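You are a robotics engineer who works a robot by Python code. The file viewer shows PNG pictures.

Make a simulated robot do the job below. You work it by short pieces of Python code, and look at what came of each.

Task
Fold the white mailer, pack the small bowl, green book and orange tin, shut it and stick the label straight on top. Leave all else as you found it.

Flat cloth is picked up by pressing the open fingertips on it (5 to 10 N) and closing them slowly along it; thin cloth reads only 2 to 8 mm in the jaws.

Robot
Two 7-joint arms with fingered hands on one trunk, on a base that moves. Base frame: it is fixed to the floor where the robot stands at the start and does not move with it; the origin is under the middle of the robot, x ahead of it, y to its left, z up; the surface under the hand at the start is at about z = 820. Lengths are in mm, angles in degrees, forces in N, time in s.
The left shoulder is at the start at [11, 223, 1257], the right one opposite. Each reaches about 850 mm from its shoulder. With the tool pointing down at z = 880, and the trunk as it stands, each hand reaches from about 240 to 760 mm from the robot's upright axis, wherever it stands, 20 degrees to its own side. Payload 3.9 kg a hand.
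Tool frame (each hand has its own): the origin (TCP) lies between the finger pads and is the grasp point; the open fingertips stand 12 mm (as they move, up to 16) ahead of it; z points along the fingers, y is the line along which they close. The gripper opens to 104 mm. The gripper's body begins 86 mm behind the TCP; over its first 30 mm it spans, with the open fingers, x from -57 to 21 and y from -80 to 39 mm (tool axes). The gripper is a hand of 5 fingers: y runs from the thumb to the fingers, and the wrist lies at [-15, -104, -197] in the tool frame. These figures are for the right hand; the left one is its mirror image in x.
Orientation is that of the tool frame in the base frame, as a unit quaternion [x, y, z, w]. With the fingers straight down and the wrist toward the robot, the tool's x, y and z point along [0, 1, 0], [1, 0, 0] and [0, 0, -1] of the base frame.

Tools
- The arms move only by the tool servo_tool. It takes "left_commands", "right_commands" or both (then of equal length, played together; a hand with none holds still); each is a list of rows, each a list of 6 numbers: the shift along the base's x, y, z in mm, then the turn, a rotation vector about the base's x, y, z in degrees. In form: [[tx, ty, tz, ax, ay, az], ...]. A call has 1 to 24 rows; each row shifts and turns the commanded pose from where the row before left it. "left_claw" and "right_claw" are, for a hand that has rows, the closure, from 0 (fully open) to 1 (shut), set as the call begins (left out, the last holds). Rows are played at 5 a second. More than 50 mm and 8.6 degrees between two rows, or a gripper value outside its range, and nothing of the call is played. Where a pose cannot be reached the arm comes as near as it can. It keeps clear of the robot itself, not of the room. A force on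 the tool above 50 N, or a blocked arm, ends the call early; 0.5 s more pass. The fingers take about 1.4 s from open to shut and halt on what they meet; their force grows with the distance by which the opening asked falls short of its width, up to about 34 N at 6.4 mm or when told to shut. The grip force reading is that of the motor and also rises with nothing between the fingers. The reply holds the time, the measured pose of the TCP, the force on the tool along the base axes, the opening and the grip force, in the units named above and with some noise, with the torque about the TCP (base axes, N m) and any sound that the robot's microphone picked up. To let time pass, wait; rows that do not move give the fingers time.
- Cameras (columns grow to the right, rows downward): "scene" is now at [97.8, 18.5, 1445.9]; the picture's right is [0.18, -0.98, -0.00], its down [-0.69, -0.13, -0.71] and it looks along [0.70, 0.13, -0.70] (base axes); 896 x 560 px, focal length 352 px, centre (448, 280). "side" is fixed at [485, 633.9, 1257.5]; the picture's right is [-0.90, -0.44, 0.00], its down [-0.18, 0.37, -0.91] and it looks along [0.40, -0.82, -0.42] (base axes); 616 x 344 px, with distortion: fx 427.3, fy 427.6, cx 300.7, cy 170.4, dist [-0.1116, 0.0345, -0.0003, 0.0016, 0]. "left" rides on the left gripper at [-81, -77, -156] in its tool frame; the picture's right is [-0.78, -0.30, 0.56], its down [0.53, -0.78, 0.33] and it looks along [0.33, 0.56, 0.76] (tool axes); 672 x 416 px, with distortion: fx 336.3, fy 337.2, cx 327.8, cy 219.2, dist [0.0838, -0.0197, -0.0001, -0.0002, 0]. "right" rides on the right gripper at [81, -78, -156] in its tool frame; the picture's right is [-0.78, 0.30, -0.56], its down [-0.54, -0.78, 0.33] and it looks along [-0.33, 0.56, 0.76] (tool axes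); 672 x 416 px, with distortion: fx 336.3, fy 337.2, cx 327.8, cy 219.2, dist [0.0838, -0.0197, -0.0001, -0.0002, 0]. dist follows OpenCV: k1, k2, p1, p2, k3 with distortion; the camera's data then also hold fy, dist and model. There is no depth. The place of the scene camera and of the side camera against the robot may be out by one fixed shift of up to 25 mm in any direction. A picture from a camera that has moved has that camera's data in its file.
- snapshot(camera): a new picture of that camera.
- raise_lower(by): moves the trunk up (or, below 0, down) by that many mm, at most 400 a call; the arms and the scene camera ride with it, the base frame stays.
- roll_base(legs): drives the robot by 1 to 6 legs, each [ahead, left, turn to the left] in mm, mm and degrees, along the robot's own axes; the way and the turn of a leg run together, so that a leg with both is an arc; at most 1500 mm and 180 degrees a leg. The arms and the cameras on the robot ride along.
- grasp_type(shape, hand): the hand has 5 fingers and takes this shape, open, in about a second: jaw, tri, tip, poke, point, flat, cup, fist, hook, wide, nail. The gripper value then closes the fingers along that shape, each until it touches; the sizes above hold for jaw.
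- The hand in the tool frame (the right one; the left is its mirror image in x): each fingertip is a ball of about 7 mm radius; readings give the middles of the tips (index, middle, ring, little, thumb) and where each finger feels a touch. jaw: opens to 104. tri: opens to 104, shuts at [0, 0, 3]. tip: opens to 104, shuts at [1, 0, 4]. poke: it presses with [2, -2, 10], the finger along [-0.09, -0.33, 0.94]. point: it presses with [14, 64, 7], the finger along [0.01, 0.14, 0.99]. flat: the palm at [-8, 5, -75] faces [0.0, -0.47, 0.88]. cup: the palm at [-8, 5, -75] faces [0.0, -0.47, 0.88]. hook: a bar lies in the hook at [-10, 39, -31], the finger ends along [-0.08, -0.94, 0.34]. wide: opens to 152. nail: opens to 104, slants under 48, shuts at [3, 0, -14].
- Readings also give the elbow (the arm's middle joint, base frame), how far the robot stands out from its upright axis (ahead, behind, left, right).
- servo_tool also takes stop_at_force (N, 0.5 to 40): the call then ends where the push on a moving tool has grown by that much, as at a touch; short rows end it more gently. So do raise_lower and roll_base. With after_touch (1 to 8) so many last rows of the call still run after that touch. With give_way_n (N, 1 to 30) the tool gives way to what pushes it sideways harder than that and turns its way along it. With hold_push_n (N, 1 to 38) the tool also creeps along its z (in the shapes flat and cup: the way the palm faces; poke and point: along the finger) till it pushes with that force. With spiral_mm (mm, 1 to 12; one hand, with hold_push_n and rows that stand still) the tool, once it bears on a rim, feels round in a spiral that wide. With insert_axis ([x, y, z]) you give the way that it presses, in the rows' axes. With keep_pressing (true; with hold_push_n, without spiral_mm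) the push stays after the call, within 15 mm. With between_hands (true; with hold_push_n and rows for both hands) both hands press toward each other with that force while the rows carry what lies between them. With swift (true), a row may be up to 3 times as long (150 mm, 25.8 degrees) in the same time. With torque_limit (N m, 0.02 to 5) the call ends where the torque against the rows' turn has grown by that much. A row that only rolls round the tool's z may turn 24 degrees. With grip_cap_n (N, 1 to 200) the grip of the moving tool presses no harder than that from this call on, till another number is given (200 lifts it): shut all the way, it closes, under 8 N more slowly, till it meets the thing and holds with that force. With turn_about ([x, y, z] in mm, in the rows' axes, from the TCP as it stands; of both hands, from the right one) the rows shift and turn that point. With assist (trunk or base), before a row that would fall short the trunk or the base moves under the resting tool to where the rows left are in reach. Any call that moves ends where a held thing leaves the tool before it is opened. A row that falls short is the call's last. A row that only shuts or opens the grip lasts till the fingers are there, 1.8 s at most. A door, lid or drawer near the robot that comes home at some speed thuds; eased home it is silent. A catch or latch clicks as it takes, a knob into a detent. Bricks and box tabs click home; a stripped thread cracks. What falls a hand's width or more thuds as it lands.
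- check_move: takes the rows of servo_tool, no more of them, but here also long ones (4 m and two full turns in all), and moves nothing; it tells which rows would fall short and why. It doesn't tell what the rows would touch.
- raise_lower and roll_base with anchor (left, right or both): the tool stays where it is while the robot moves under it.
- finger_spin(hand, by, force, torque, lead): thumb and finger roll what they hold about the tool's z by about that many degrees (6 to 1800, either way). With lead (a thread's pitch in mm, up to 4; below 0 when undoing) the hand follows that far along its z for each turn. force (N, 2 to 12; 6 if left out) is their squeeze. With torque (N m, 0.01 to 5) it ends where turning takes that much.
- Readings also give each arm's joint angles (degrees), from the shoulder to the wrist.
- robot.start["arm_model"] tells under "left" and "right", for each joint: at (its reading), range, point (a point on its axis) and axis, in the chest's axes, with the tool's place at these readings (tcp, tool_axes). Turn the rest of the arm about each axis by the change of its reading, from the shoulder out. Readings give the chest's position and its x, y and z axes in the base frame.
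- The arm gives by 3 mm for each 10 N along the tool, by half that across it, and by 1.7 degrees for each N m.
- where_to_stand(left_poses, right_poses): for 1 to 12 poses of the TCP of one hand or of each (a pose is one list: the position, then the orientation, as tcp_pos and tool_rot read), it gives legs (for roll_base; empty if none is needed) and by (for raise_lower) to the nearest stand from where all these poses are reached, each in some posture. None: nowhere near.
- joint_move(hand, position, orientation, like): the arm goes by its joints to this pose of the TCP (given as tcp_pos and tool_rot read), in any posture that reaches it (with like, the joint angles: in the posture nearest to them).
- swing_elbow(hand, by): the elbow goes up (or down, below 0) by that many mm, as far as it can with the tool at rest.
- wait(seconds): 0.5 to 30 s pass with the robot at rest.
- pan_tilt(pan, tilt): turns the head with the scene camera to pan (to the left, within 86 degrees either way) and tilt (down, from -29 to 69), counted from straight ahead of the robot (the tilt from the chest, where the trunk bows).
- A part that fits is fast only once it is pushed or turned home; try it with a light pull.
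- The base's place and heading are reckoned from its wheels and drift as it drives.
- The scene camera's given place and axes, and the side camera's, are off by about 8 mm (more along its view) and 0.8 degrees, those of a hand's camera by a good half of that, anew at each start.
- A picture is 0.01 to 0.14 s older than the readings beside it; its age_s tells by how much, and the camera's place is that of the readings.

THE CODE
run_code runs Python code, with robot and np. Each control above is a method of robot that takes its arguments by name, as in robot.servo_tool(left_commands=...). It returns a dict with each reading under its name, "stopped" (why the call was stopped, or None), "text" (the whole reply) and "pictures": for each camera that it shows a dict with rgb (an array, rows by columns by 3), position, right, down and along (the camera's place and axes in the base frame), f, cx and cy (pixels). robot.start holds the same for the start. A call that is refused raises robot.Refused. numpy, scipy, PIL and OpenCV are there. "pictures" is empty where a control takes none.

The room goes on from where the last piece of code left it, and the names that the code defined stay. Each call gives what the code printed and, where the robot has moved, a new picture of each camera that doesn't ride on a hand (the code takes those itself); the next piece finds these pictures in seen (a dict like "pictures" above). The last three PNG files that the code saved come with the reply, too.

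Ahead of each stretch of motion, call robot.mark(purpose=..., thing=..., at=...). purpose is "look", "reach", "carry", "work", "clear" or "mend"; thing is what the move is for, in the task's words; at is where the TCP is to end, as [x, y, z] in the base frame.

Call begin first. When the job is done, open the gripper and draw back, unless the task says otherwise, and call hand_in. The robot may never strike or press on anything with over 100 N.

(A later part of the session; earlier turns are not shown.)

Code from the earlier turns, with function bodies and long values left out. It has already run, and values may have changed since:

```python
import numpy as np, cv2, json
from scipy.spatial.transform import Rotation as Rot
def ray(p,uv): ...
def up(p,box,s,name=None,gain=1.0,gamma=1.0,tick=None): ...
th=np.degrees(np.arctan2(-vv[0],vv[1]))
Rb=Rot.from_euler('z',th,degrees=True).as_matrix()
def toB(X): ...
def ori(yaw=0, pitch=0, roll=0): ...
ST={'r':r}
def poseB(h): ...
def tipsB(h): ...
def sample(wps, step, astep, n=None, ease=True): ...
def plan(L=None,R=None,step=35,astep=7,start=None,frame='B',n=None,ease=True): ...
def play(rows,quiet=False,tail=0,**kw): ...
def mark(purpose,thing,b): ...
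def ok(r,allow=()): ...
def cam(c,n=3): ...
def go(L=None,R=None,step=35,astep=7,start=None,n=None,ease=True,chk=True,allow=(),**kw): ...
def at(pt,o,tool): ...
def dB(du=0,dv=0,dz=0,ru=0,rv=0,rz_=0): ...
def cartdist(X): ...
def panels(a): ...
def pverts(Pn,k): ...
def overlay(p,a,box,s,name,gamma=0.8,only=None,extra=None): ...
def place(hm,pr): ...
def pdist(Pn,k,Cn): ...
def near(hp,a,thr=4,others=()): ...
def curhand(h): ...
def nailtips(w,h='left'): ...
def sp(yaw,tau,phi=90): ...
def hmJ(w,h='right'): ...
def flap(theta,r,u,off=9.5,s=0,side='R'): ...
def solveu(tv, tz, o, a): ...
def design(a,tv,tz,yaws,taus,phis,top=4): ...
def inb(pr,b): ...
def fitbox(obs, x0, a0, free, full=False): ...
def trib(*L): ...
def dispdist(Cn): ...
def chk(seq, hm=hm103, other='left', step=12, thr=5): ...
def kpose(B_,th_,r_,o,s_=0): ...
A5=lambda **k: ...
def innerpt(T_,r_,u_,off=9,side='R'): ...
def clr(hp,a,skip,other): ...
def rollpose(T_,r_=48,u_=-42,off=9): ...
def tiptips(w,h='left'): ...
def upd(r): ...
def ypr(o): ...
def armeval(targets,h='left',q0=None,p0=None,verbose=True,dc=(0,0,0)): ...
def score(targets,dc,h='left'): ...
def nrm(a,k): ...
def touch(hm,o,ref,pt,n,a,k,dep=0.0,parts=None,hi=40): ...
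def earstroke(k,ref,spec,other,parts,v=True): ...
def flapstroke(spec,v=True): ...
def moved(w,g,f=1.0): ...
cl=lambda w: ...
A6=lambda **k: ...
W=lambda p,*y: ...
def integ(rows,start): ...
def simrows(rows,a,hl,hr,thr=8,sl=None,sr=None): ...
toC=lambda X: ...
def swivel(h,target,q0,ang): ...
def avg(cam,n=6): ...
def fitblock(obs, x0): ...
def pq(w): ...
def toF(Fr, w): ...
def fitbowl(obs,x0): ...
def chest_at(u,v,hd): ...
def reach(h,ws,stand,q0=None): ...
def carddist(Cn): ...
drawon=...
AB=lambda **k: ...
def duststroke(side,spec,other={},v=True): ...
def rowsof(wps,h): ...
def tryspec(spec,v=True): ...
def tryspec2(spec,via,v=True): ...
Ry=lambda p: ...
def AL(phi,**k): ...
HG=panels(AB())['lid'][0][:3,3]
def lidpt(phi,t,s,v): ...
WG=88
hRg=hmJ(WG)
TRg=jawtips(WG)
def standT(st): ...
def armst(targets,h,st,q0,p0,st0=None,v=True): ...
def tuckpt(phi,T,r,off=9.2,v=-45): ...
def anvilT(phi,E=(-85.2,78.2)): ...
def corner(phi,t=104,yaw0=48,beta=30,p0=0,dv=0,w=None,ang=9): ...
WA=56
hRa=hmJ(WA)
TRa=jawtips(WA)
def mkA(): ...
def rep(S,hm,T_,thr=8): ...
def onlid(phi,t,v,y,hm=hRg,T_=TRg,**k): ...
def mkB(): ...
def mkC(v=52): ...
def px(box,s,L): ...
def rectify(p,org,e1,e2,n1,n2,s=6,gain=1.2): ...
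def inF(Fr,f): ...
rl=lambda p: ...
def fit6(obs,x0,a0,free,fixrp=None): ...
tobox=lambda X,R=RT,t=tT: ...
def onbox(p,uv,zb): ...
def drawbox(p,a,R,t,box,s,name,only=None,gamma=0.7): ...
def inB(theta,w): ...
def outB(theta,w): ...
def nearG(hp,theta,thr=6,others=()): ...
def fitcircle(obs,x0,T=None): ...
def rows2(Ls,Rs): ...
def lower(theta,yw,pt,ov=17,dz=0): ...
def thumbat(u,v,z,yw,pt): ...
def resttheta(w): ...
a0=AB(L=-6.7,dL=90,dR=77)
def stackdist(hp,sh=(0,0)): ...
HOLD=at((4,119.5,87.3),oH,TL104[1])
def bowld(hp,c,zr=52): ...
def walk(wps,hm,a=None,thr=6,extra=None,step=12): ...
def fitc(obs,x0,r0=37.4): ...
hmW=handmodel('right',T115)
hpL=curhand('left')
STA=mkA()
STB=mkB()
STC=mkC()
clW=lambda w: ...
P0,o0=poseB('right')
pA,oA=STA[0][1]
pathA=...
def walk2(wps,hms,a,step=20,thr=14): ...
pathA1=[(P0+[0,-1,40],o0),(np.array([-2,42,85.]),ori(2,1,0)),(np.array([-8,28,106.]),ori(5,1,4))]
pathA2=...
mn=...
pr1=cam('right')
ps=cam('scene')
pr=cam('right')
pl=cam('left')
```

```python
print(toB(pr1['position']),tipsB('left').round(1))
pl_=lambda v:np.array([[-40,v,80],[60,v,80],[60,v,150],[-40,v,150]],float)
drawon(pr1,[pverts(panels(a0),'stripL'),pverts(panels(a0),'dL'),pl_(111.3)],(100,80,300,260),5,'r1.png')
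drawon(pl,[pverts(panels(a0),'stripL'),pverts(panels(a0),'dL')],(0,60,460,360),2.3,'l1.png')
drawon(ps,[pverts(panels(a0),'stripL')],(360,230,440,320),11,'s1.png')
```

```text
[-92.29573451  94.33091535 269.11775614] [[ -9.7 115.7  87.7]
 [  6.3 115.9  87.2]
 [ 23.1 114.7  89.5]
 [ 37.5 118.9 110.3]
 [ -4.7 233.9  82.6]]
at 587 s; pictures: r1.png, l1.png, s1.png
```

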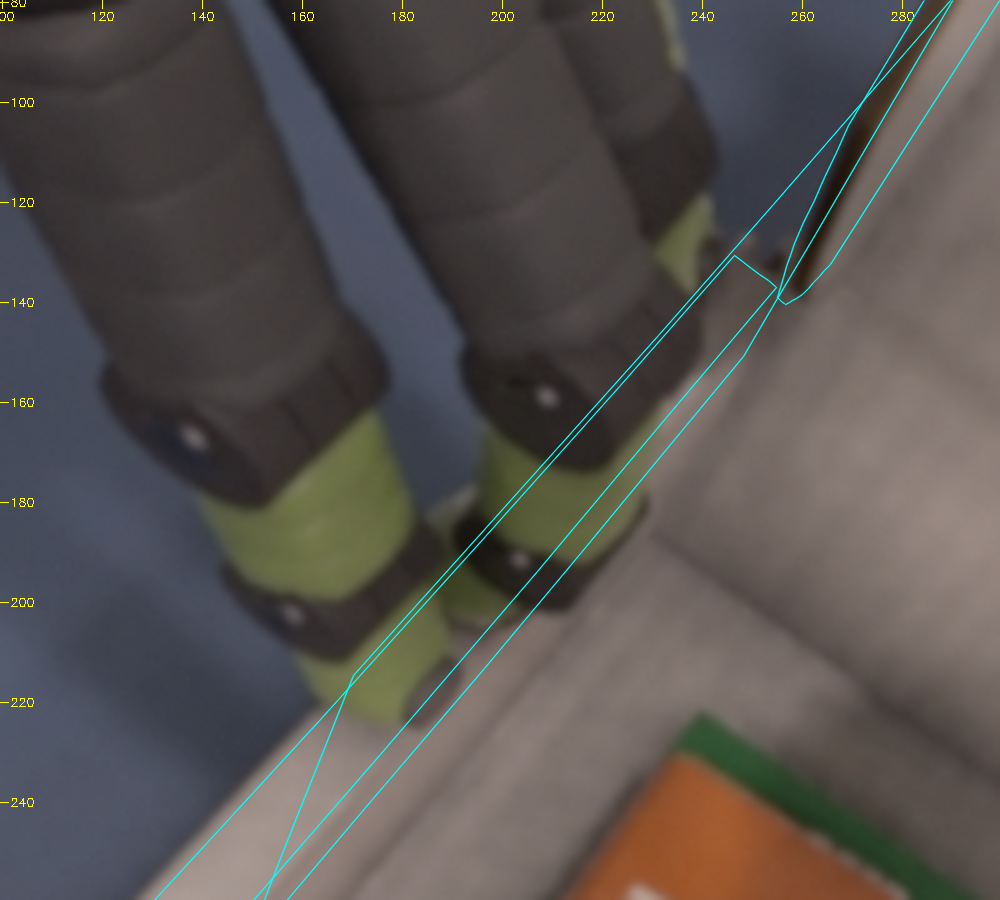

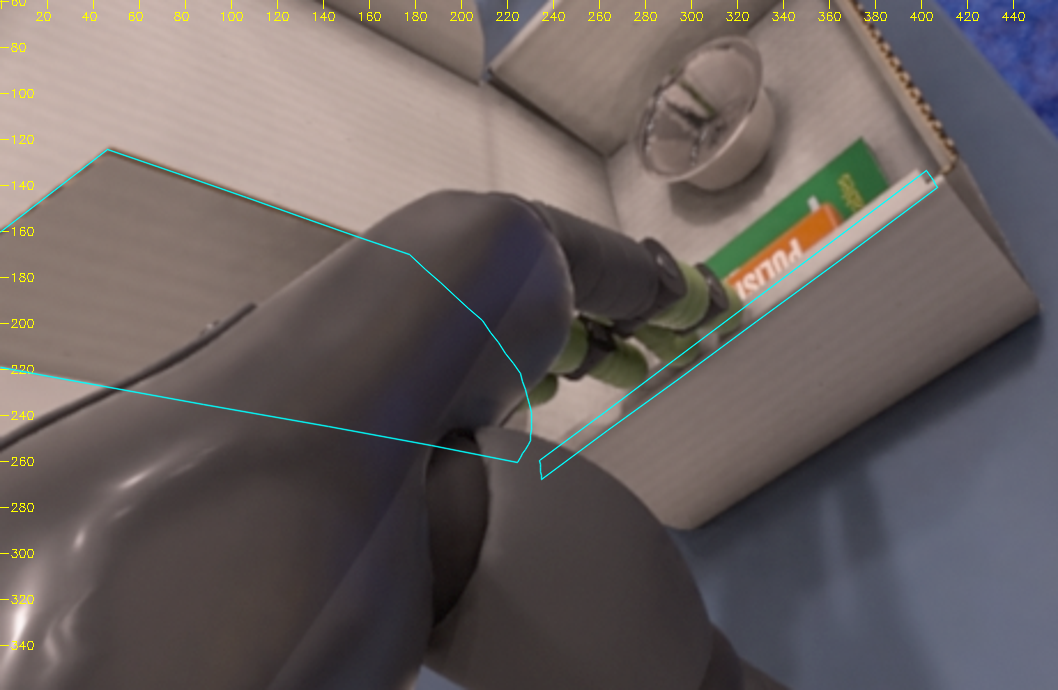

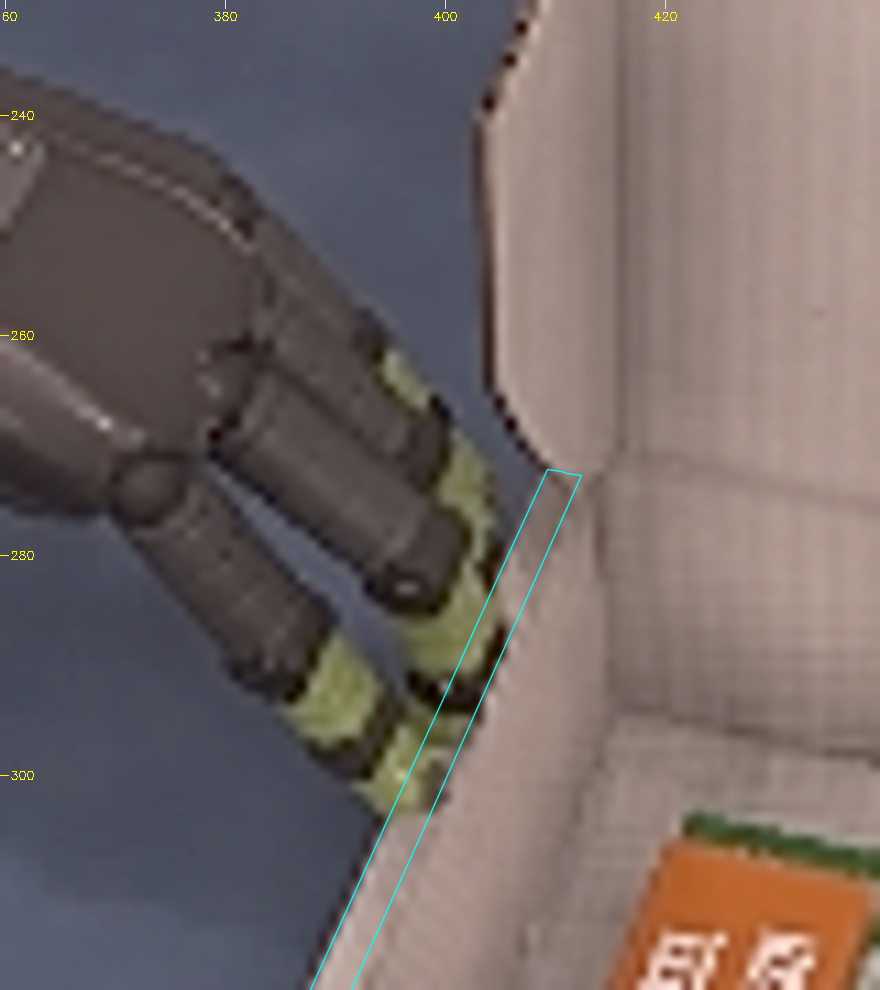

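```python
def onu(p,uv,u):
    t,v=ray(p,[uv]); tB=toB(t); vB=v[0]@Rb; return (tB+vB*(u-tB[0])/vB[0]).round(1)
b_=(100,80,300,260)
print('mid DIP',onu(pr1,px(b_,5,[(520,560)])[0],-1),'PIP',onu(pr1,px(b_,5,[(547,397)])[0],-2),'idx DIP',onu(pr1,px(b_,5,[(292,613)])[0],-17),'PIP',onu(pr1,px(b_,5,[(193,437)])[0],-18))
PL,oL=poseB('left'); TLc=np.array(ST['r']['left_fingertips']); tipm=tipsB('left')[1]
oL2=Rot.from_rotvec([-12,0,0],degrees=True).as_matrix()@oL
L2=at(tipm+[0,3,-3],oL2,TLc[1]); print(L2[0],ypr(oL2),(TLc@oL2.T+L2[0]).round(1))
print(ST['r']['left_joint_angles'] if 'left_joint_angles' in ST['r'] else [k for k in ST['r'] if 'joint' in k])
print('cart now',cartdist(np.array(ST['r']['left_elbow']))-88)
```

```text
mid DIP [ -1.  112.9 107.2] PIP [ -2.  116.8 135.8] idx DIP [-17.  126.  102.3] PIP [-18.  137.1 123.6]
[ -4.5071661  176.68252479  71.80627113] [-90.  15.   1.] [[ -9.7 118.9  84.7]
 [  6.3 118.9  84.2]
 [ 23.1 118.2  86.7]
 [ 37.5 126.7 106.2]
 [ -4.7 233.4  55.2]]
['left_joint angles', 'right_joint angles', "right joints allow a turn about the tool's z of"]
cart now [101.5037629]
at 587 s; pictures: none, as the robot has not moved
```

```python
x,y,hd=ST['r']['robot x, y, heading']; stc=np.r_[toB([x,y,0])[:2],hd-th]; print(stc)
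q=armst([L2],'left',stc,ST['r']['left_joint angles'],(PL,oL)); print(ST['r']['left_joint angles'],toB(ST['r']['left_elbow']).round())
print(robot.check_move(**plan(L=[L2]))['text'][:200])
```

```text
[-455.62253316 -122.71255576    0.35070876]
[ -5. 177.  72.] [-90.  15.   1.] q [ 35.  42. -27.  63. -79.  88.  87.] err 0 cart 104 el [-293.  312.  263.] J6 [  8. 330. 234.] axis 648
[34.4, 41.6, -25.1, 74.2, -92.2, 89.6, 98.0] [-296.  312.  260.]
every row is in reach
left fingertips at the last pose, as now bent (base frame): [[660.0, 84.0, 902.0], [675.0, 76.0, 901.0], [691.0, 70.0, 905.0], [708.0, 72.0, 923.0], [709.0, 188.0, 874.0]]
at 587 s; pictures: scene, side
```

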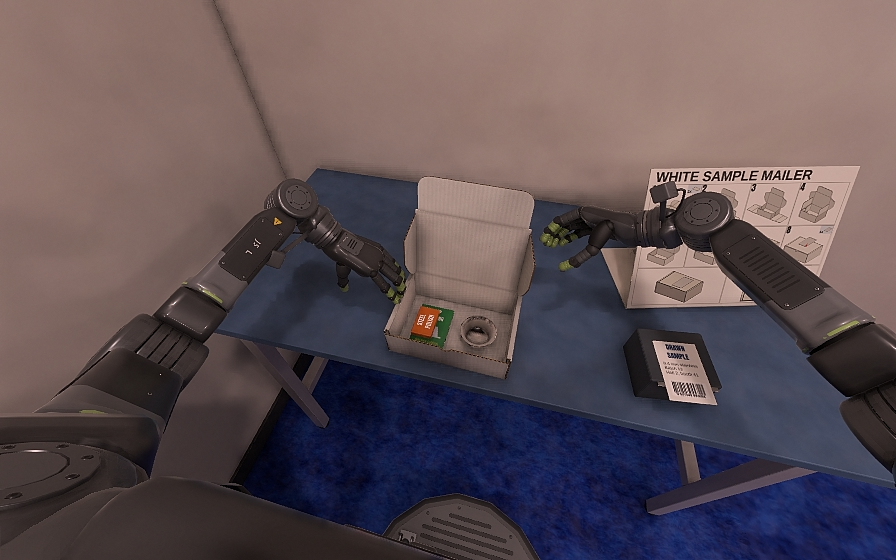

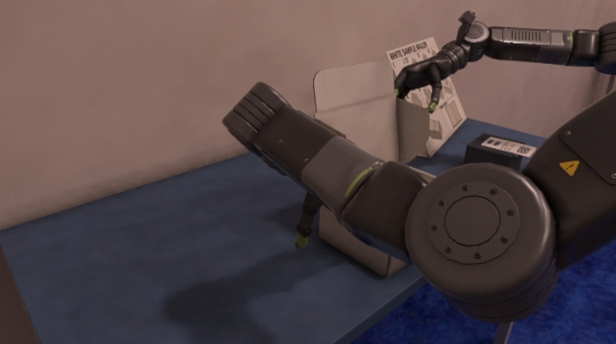

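```python
Ls=[at(tipm+np.array([0,3,-3.5])*f,Rot.from_rotvec([-12*f,0,0],degrees=True).as_matrix()@oL,TLc[1]) for f in (0.33,0.66,1)]
mark('reach','white mailer lid',pA+[6,-20,0])
go(L=Ls,R=[(pA+[6,-20,0],oA)],n=6)
print(tipsB('left').round(1)); print(tipsB('right').round(1))
ps=cam('scene'); pr=cam('right'); pl=cam('left')
overlay(ps,a0,(340,160,600,400),4,'s1.png',only=('lid','dL','dR','front','stripL'))
up(pr,(0,0,672,416),1.6,'r1.png',gamma=0.7)
up(pl,(0,0,672,416),1.6,'l1.png',gamma=0.7)
```

```text
t 588.7 stopped None
l B [ -3.2 178.3  72. ] ypr [-90.3  15.9   0.8] F [-1.3  0.5  7. ] M [-0.49 -0.04  0.  ] w 97.8 g 0.0 jaw
r B [  94.7 -114.5  194. ] ypr [30.  -0.3 48. ] F [-0.7  0.6  0.3] M [-0.02  0.   -0.04] w 55.3 g 0.0 wide
  | left_touch: [-, [8.5, 63.9, 10.9], -, -, -]
  | left joints allow a turn about the tool's z of: [280.0, -70.0]
  | right joints allow a turn about the tool's z of: [110.0, -50.0]
  | stops so far: 2
[[ -8.4 120.6  85.4]
 [  7.  117.8  85.6]
 [ 24.4 120.   87.3]
 [ 38.8 128.5 106.7]
 [ -2.5 235.4  53.8]]
[[ 121.9  -91.   195.7]
 [ 126.9 -100.6  183.1]
 [ 135.1 -111.6  174.6]
 [ 146.4 -129.2  170.9]
 [  62.3 -129.6  192.4]]
at 591 s; pictures: scene, side, s1.png, r1.png, l1.png
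```

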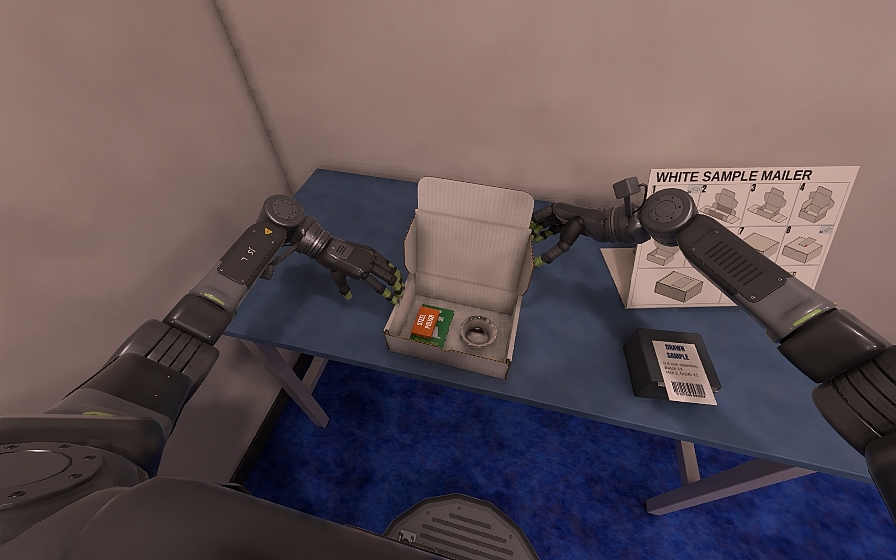

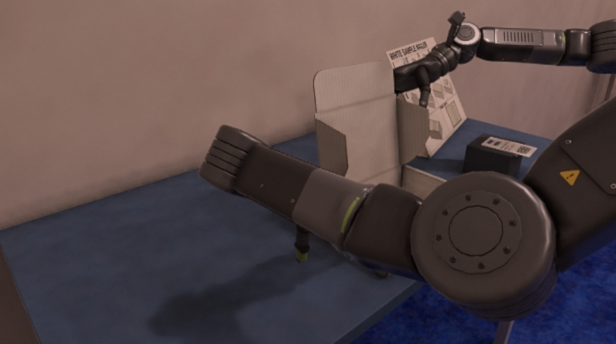

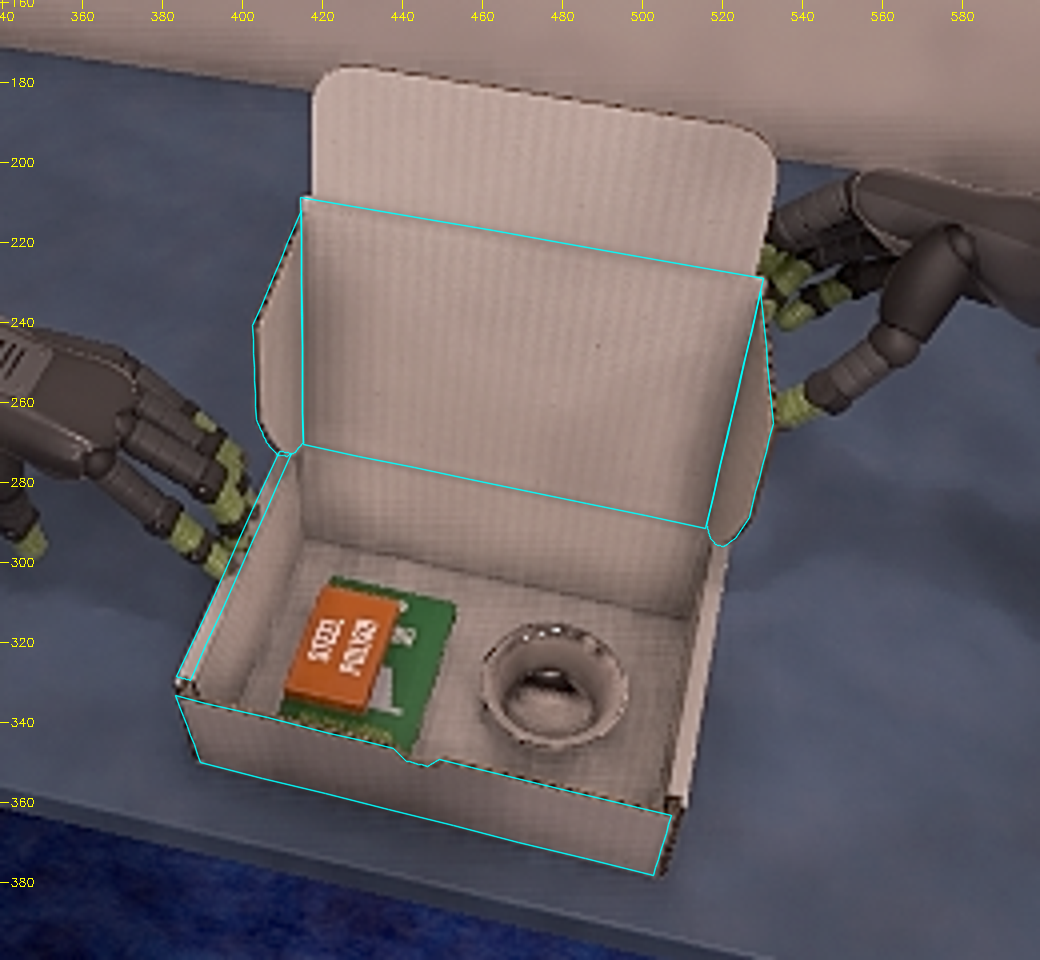

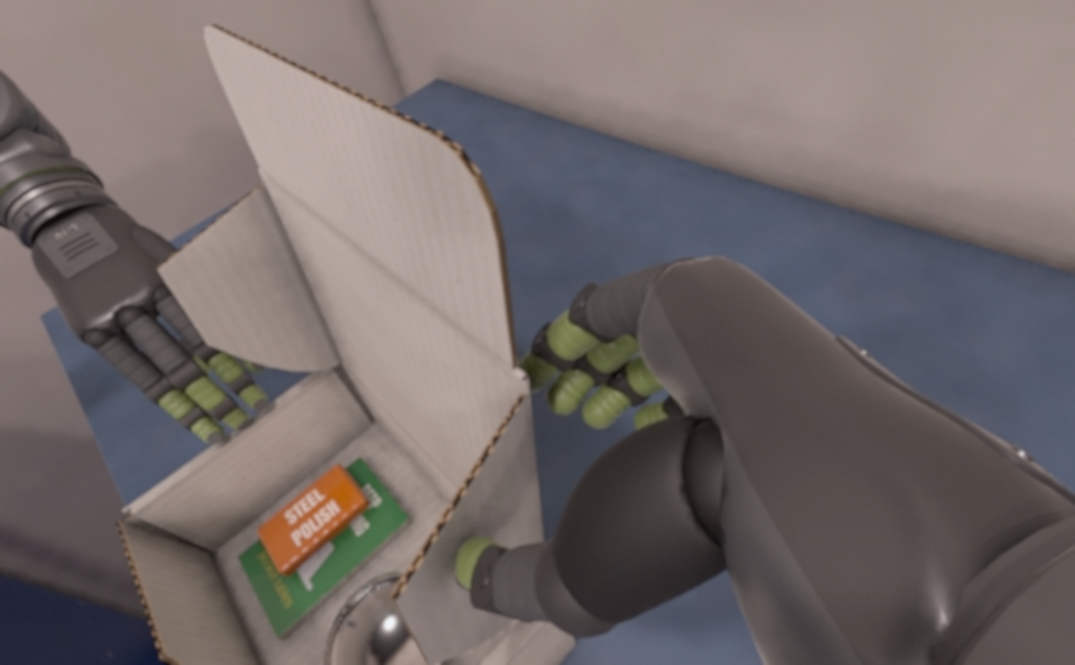

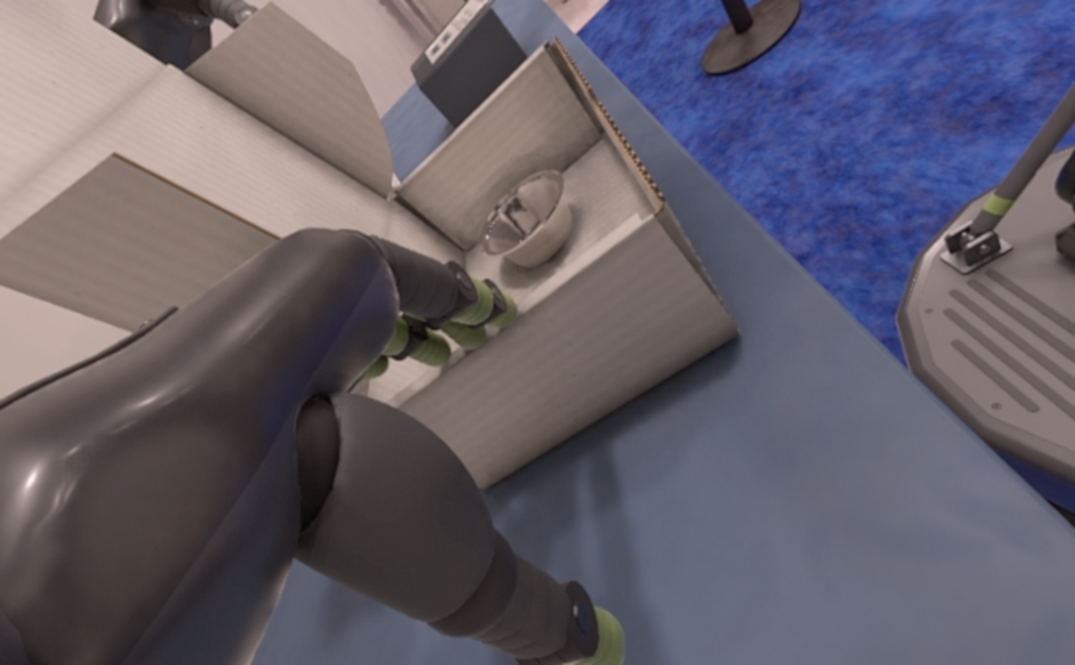

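```python
PL,oL=poseB('left')
mark('work','white mailer lid',STA[2][1][0])
rows=plan(R=[s[1] for s in STA[:3]],step=11)
n=len(rows['right_commands']); rows['left_commands']=[dB(dz=-2,dv=0.2)]*3+[[0.]*6]*(n-3)
assert 'every row' in robot.check_move(**rows)['text']
ok(play(rows))
print(tipsB('left').round(1)); print(tipsB('right').round(1))
ps=cam('scene'); pr=cam('right'); pl=cam('left')
a=STA[2][0]
overlay(ps,a,(340,160,600,400),4,'s1.png',only=('lid','dL','dR','front','stripL','stripR','tuck'))
up(pr,(0,0,672,416),1.6,'r1.png',gamma=0.7)
up(pl,(0,0,672,416),1.6,'l1.png',gamma=0.7)
```

```text
t 593.2 stopped None
l B [ -3.7 178.3  72. ] ypr [-90.5  17.    1.3] F [-2.  -0.9 15.7] M [-0.99 -0.14 -0.08] w 97.8 g 0.0 jaw
r B [ 39.9 -96.  184.2] ypr [30.7 15.7 38.6] F [ 1.5 -1.1  1.7] M [ 0.09 -0.02 -0.01] w 57.8 g 0.1 wide
  | left_touch: [-, [8.3, 63.1, 10.6], -, -, -]
  | right_touch: [[8.9, 30.7, 6.1], -, -, -, -]
  | left joints allow a turn about the tool's z of: [280.0, -70.0]
  | right joints allow a turn about the tool's z of: [0.0, 0.0]
  | stops so far: 2
[[ -9.2 120.9  86.4]
 [  7.7 119.6  85.6]
 [ 23.6 120.2  88.7]
 [ 37.9 129.2 108. ]
 [ -2.7 235.1  52.7]]
[[  65.9  -72.6  193.3]
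 [  74.1  -82.5  184.1]
 [  84.4  -93.5  178.6]
 [  96.1 -111.3  178.7]
 [   9.6 -110.9  172.4]]
at 595 s; pictures: scene, side, s1.png, r1.png, l1.png
```

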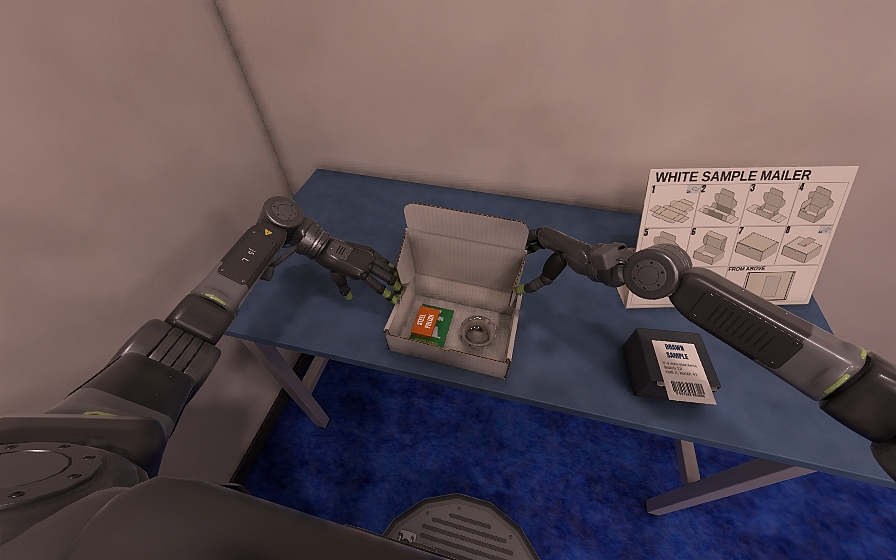

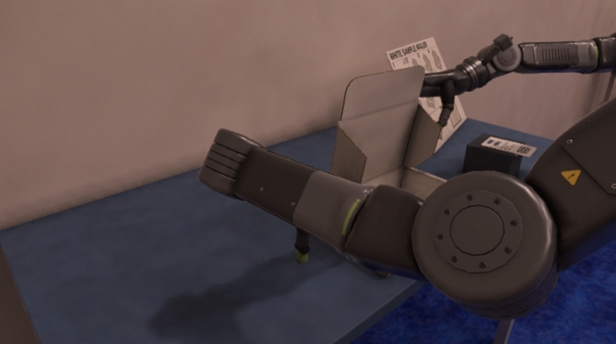

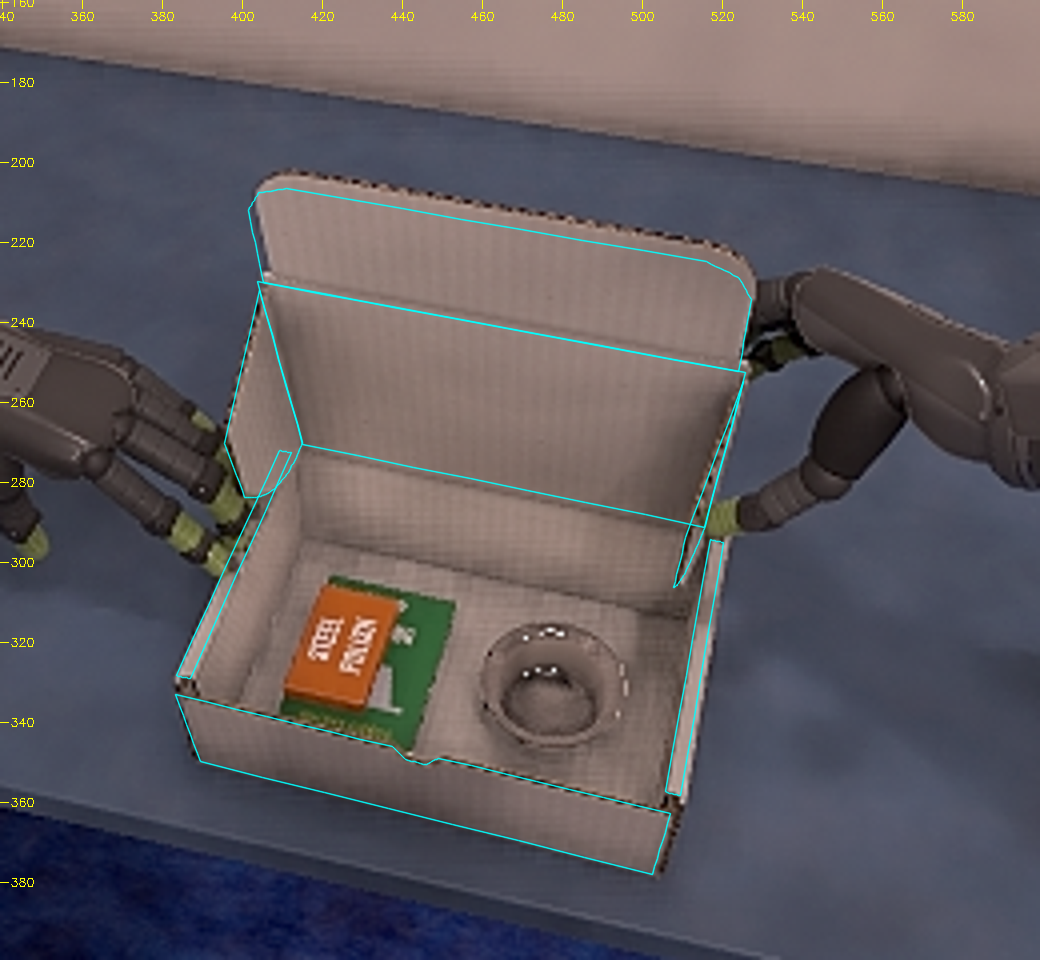

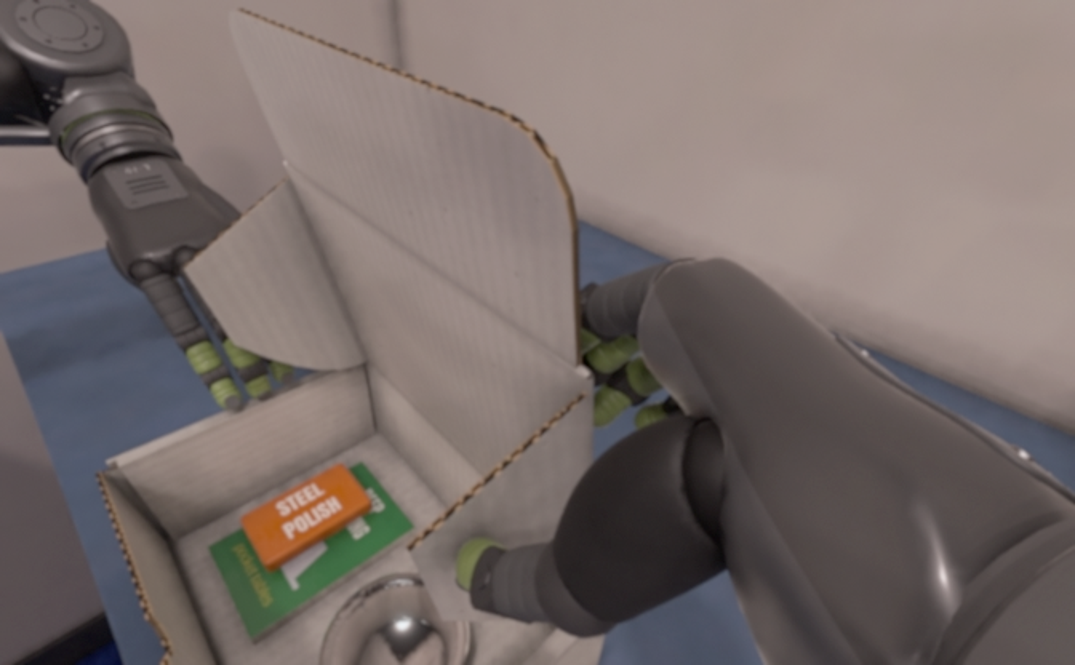

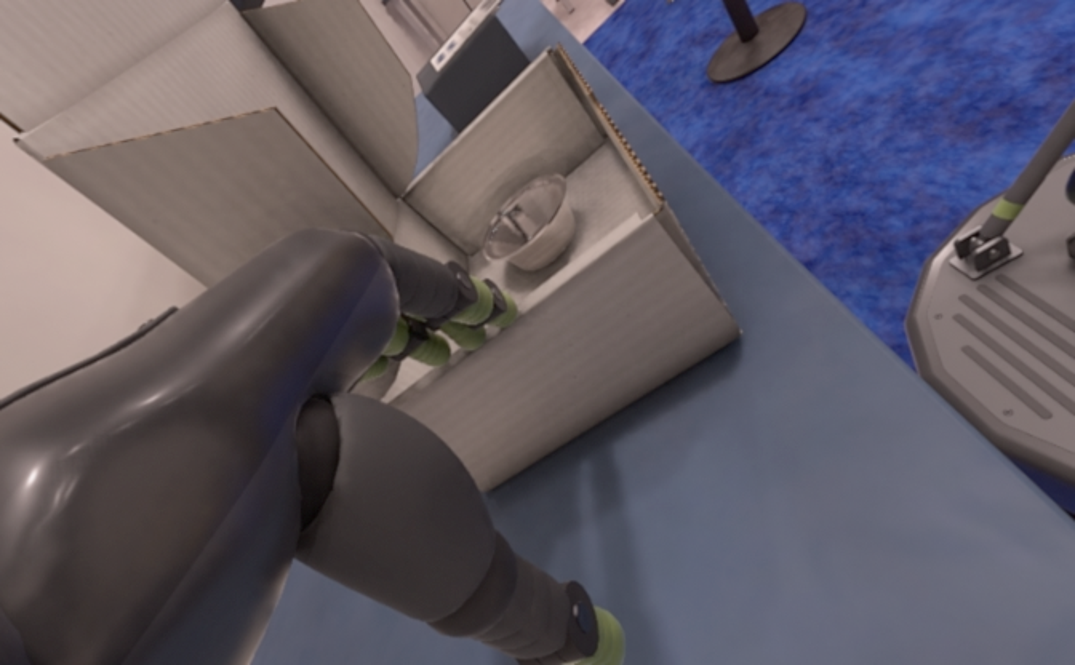

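```python
print(ST['r']['right_joint angles'])
mark('work','white mailer lid',STA[3][1][0])
mid=corner(20,107.5,30,48,3,w=WA)[0]; e28=corner(29,108,30,48,0,w=WA)[0]
go(R=[mid,e28],step=9)
print(ST['r']['right_joint angles'])
print(tipsB('left').round(1)); print(tipsB('right').round(1))
ps=cam('scene'); pr=cam('right'); pl=cam('left')
a=AL(27,dR=99)
overlay(ps,a,(360,200,560,390),5,'s1.png',only=('lid','dL','dR','front','stripL','stripR','tuck'))
up(pr,(0,0,672,416),1.6,'r1.png',gamma=0.7)
up(pl,(0,0,672,416),1.6,'l1.png',gamma=0.7)
```

```text
[58.6, 35.4, -74.4, 91.8, 86.8, -25.2, 17.2]
t 597.0 stopped None
l B [ -3.9 177.2  72.2] ypr [-90.7  17.    1.4] F [-0.9 -2.  17.3] M [-1.02 -0.15 -0.09] w 97.8 g 0.0 jaw
r B [ 14.6 -94.9 166.9] ypr [33.7 25.1 32.7] F [ 1.5 -0.8  2.2] M [ 0.01  0.02 -0.05] w 56.1 g 0.1 wide
  | left_touch: [-, [8.1, 62.0, 11.8], -, -, -]
  | right_touch: [[7.9, 30.5, 6.2], -, -, -, -]
  | right joints allow a turn about the tool's z of: [170.0, 0.0]
  | stops so far: 2
[52.2, 38.2, -74.3, 99.1, 68.7, -16.7, 22.1]
[[ -9.5 119.7  86.6]
 [  6.9 119.3  85.9]
 [ 23.3 119.   88.9]
 [ 37.6 127.9 108.2]
 [ -2.8 233.9  52.9]]
[[  36.   -71.6  181.5]
 [  47.9  -80.8  173.3]
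 [  59.2  -91.7  169.8]
 [  71.  -109.2  172. ]
 [ -12.7 -110.2  149.5]]
at 597 s; pictures: scene, side, s1.png, r1.png, l1.png
```

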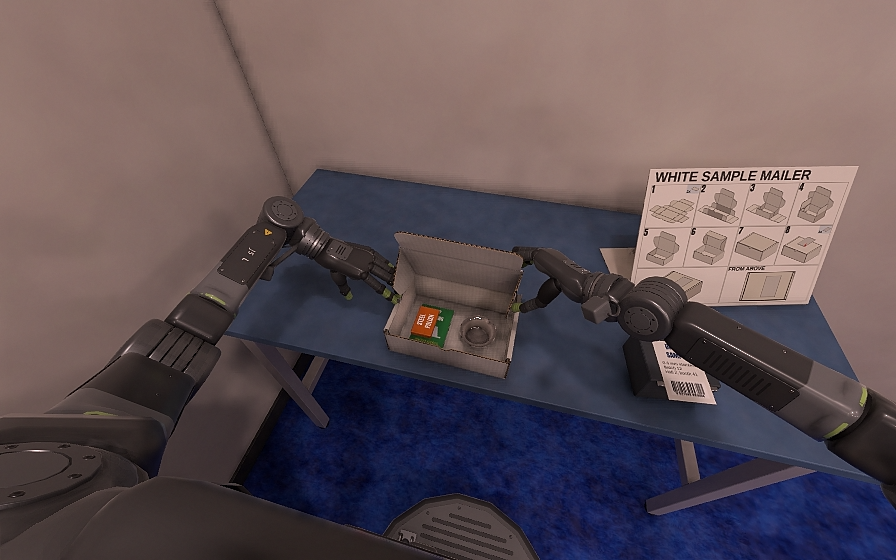

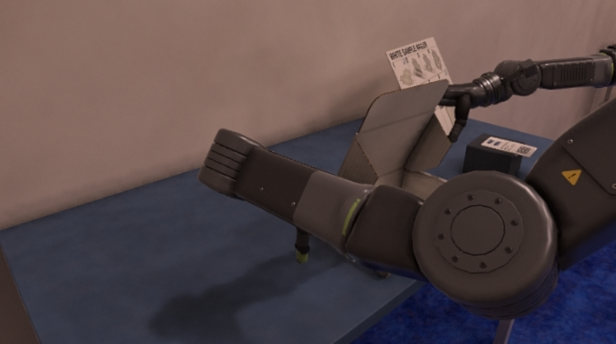

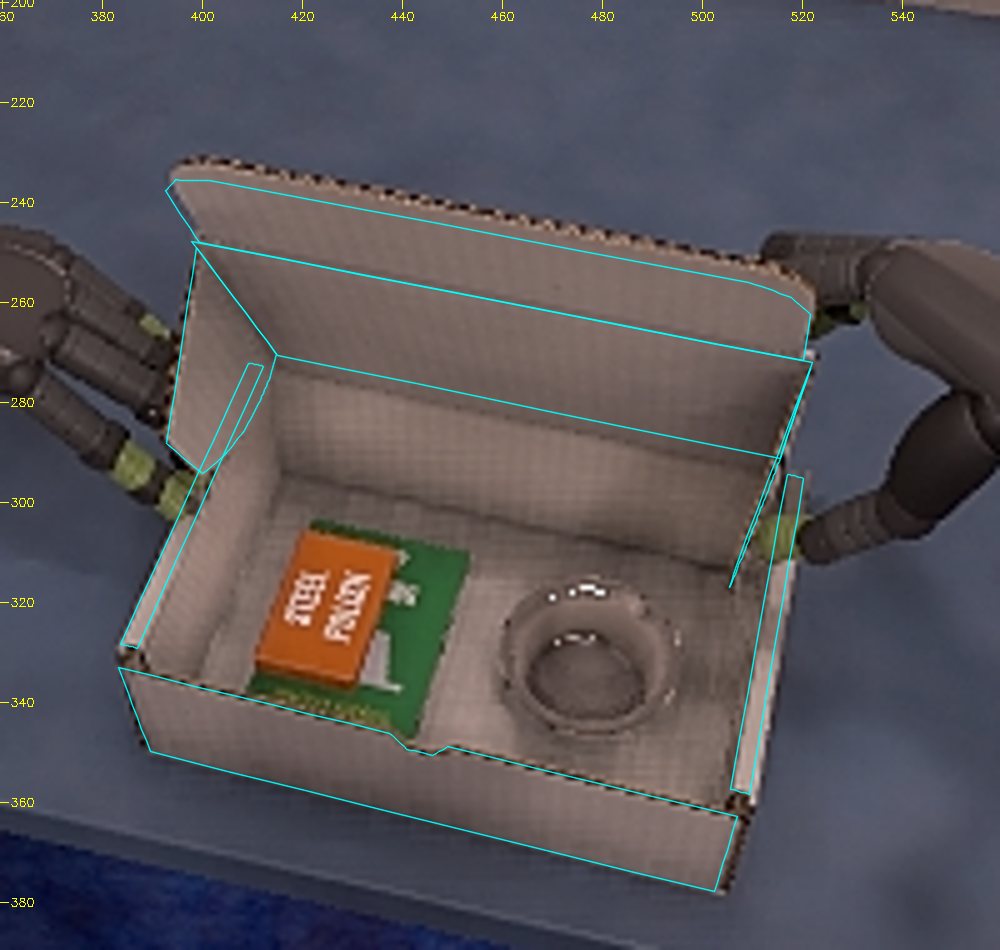

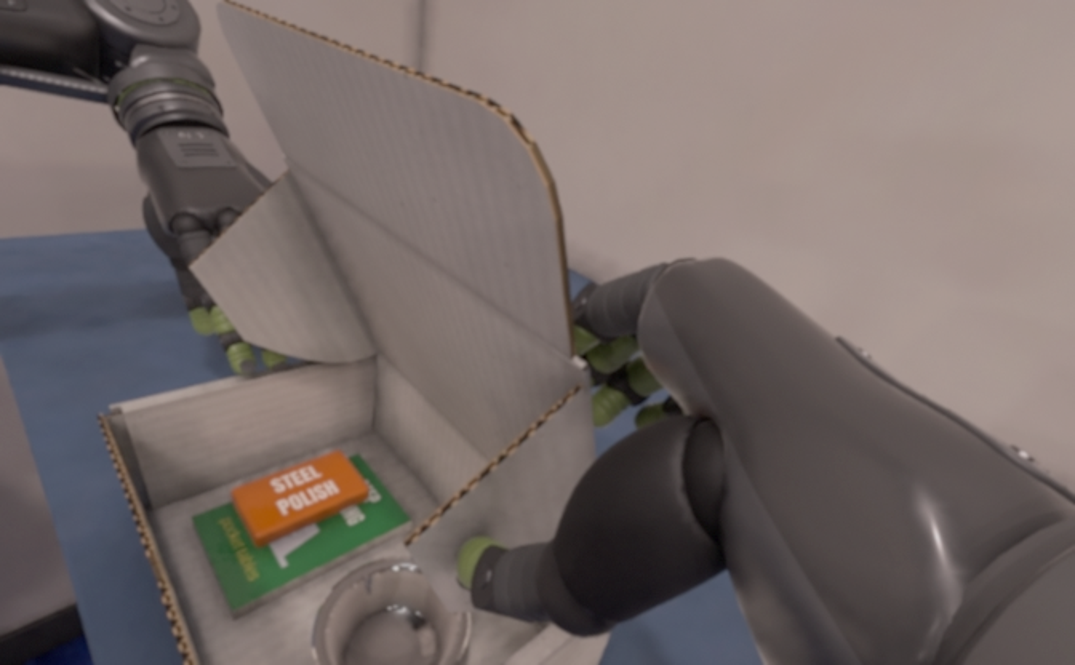

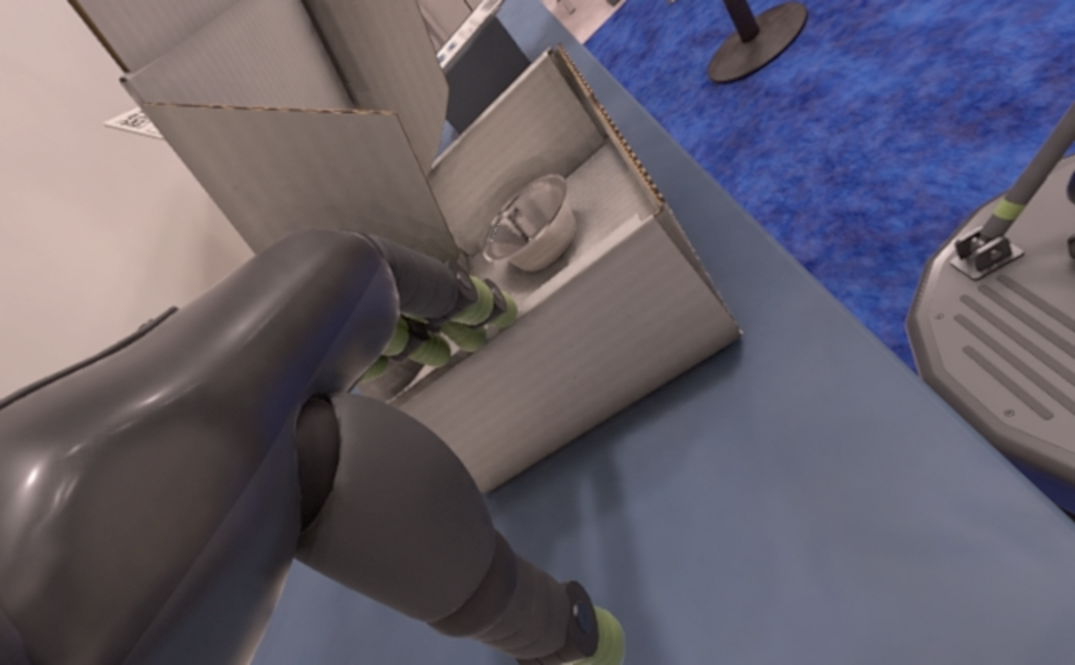

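```python
e36=corner(36,108.5,30,48,-2,w=WA)[0]; e44=corner(44,109,30,48,-4,w=WA)[0]
mark('work','white mailer lid',e44[0])
go(R=[e36,e44],step=8)
print(tipsB('left').round(1)); print(tipsB('right').round(1))
ps=cam('scene'); pr=cam('right'); pl=cam('left')
a=AL(40,dR=99)
overlay(ps,a,(360,200,560,390),5,'s1.png',only=('lid','dL','dR','front','stripL','stripR','tuck'))
up(pr,(0,0,672,416),1.6,'r1.png',gamma=0.7)
up(pl,(0,0,672,416),1.6,'l1.png',gamma=0.7)
```

```text
t 598.4 stopped None
l B [ -4.1 177.1  72.2] ypr [-90.7  17.    1.4] F [-1.  -2.  16.4] M [-0.96 -0.14 -0.06] w 97.8 g 0.2 jaw
r B [ -7.1 -95.6 145.3] ypr [36.9 33.8 25.4] F [ 1.9 -0.3  3.5] M [ 0.07 -0.02  0.02] w 56.0 g 0.1 wide
  | left_touch: [-, [8.1, 61.5, 10.6], -, -, -]
  | right_touch: [[7.5, 29.7, 6.7], -, -, -, [3.7, -31.0, 7.6]]
  | right joints allow a turn about the tool's z of: [90.0, -290.0]
  | stops so far: 2
[[ -9.6 119.7  86.6]
 [  6.7 119.2  85.9]
 [ 23.1 119.   88.9]
 [ 37.4 127.8 108.2]
 [ -3.  233.9  52.9]]
[[  11.4  -72.4  163.6]
 [  24.5  -81.8  157.8]
 [  36.2  -92.7  156.5]
 [  47.2 -110.3  161. ]
 [ -30.8 -110.7  123.1]]
at 598 s; pictures: scene, side, s1.png, r1.png, l1.png
```

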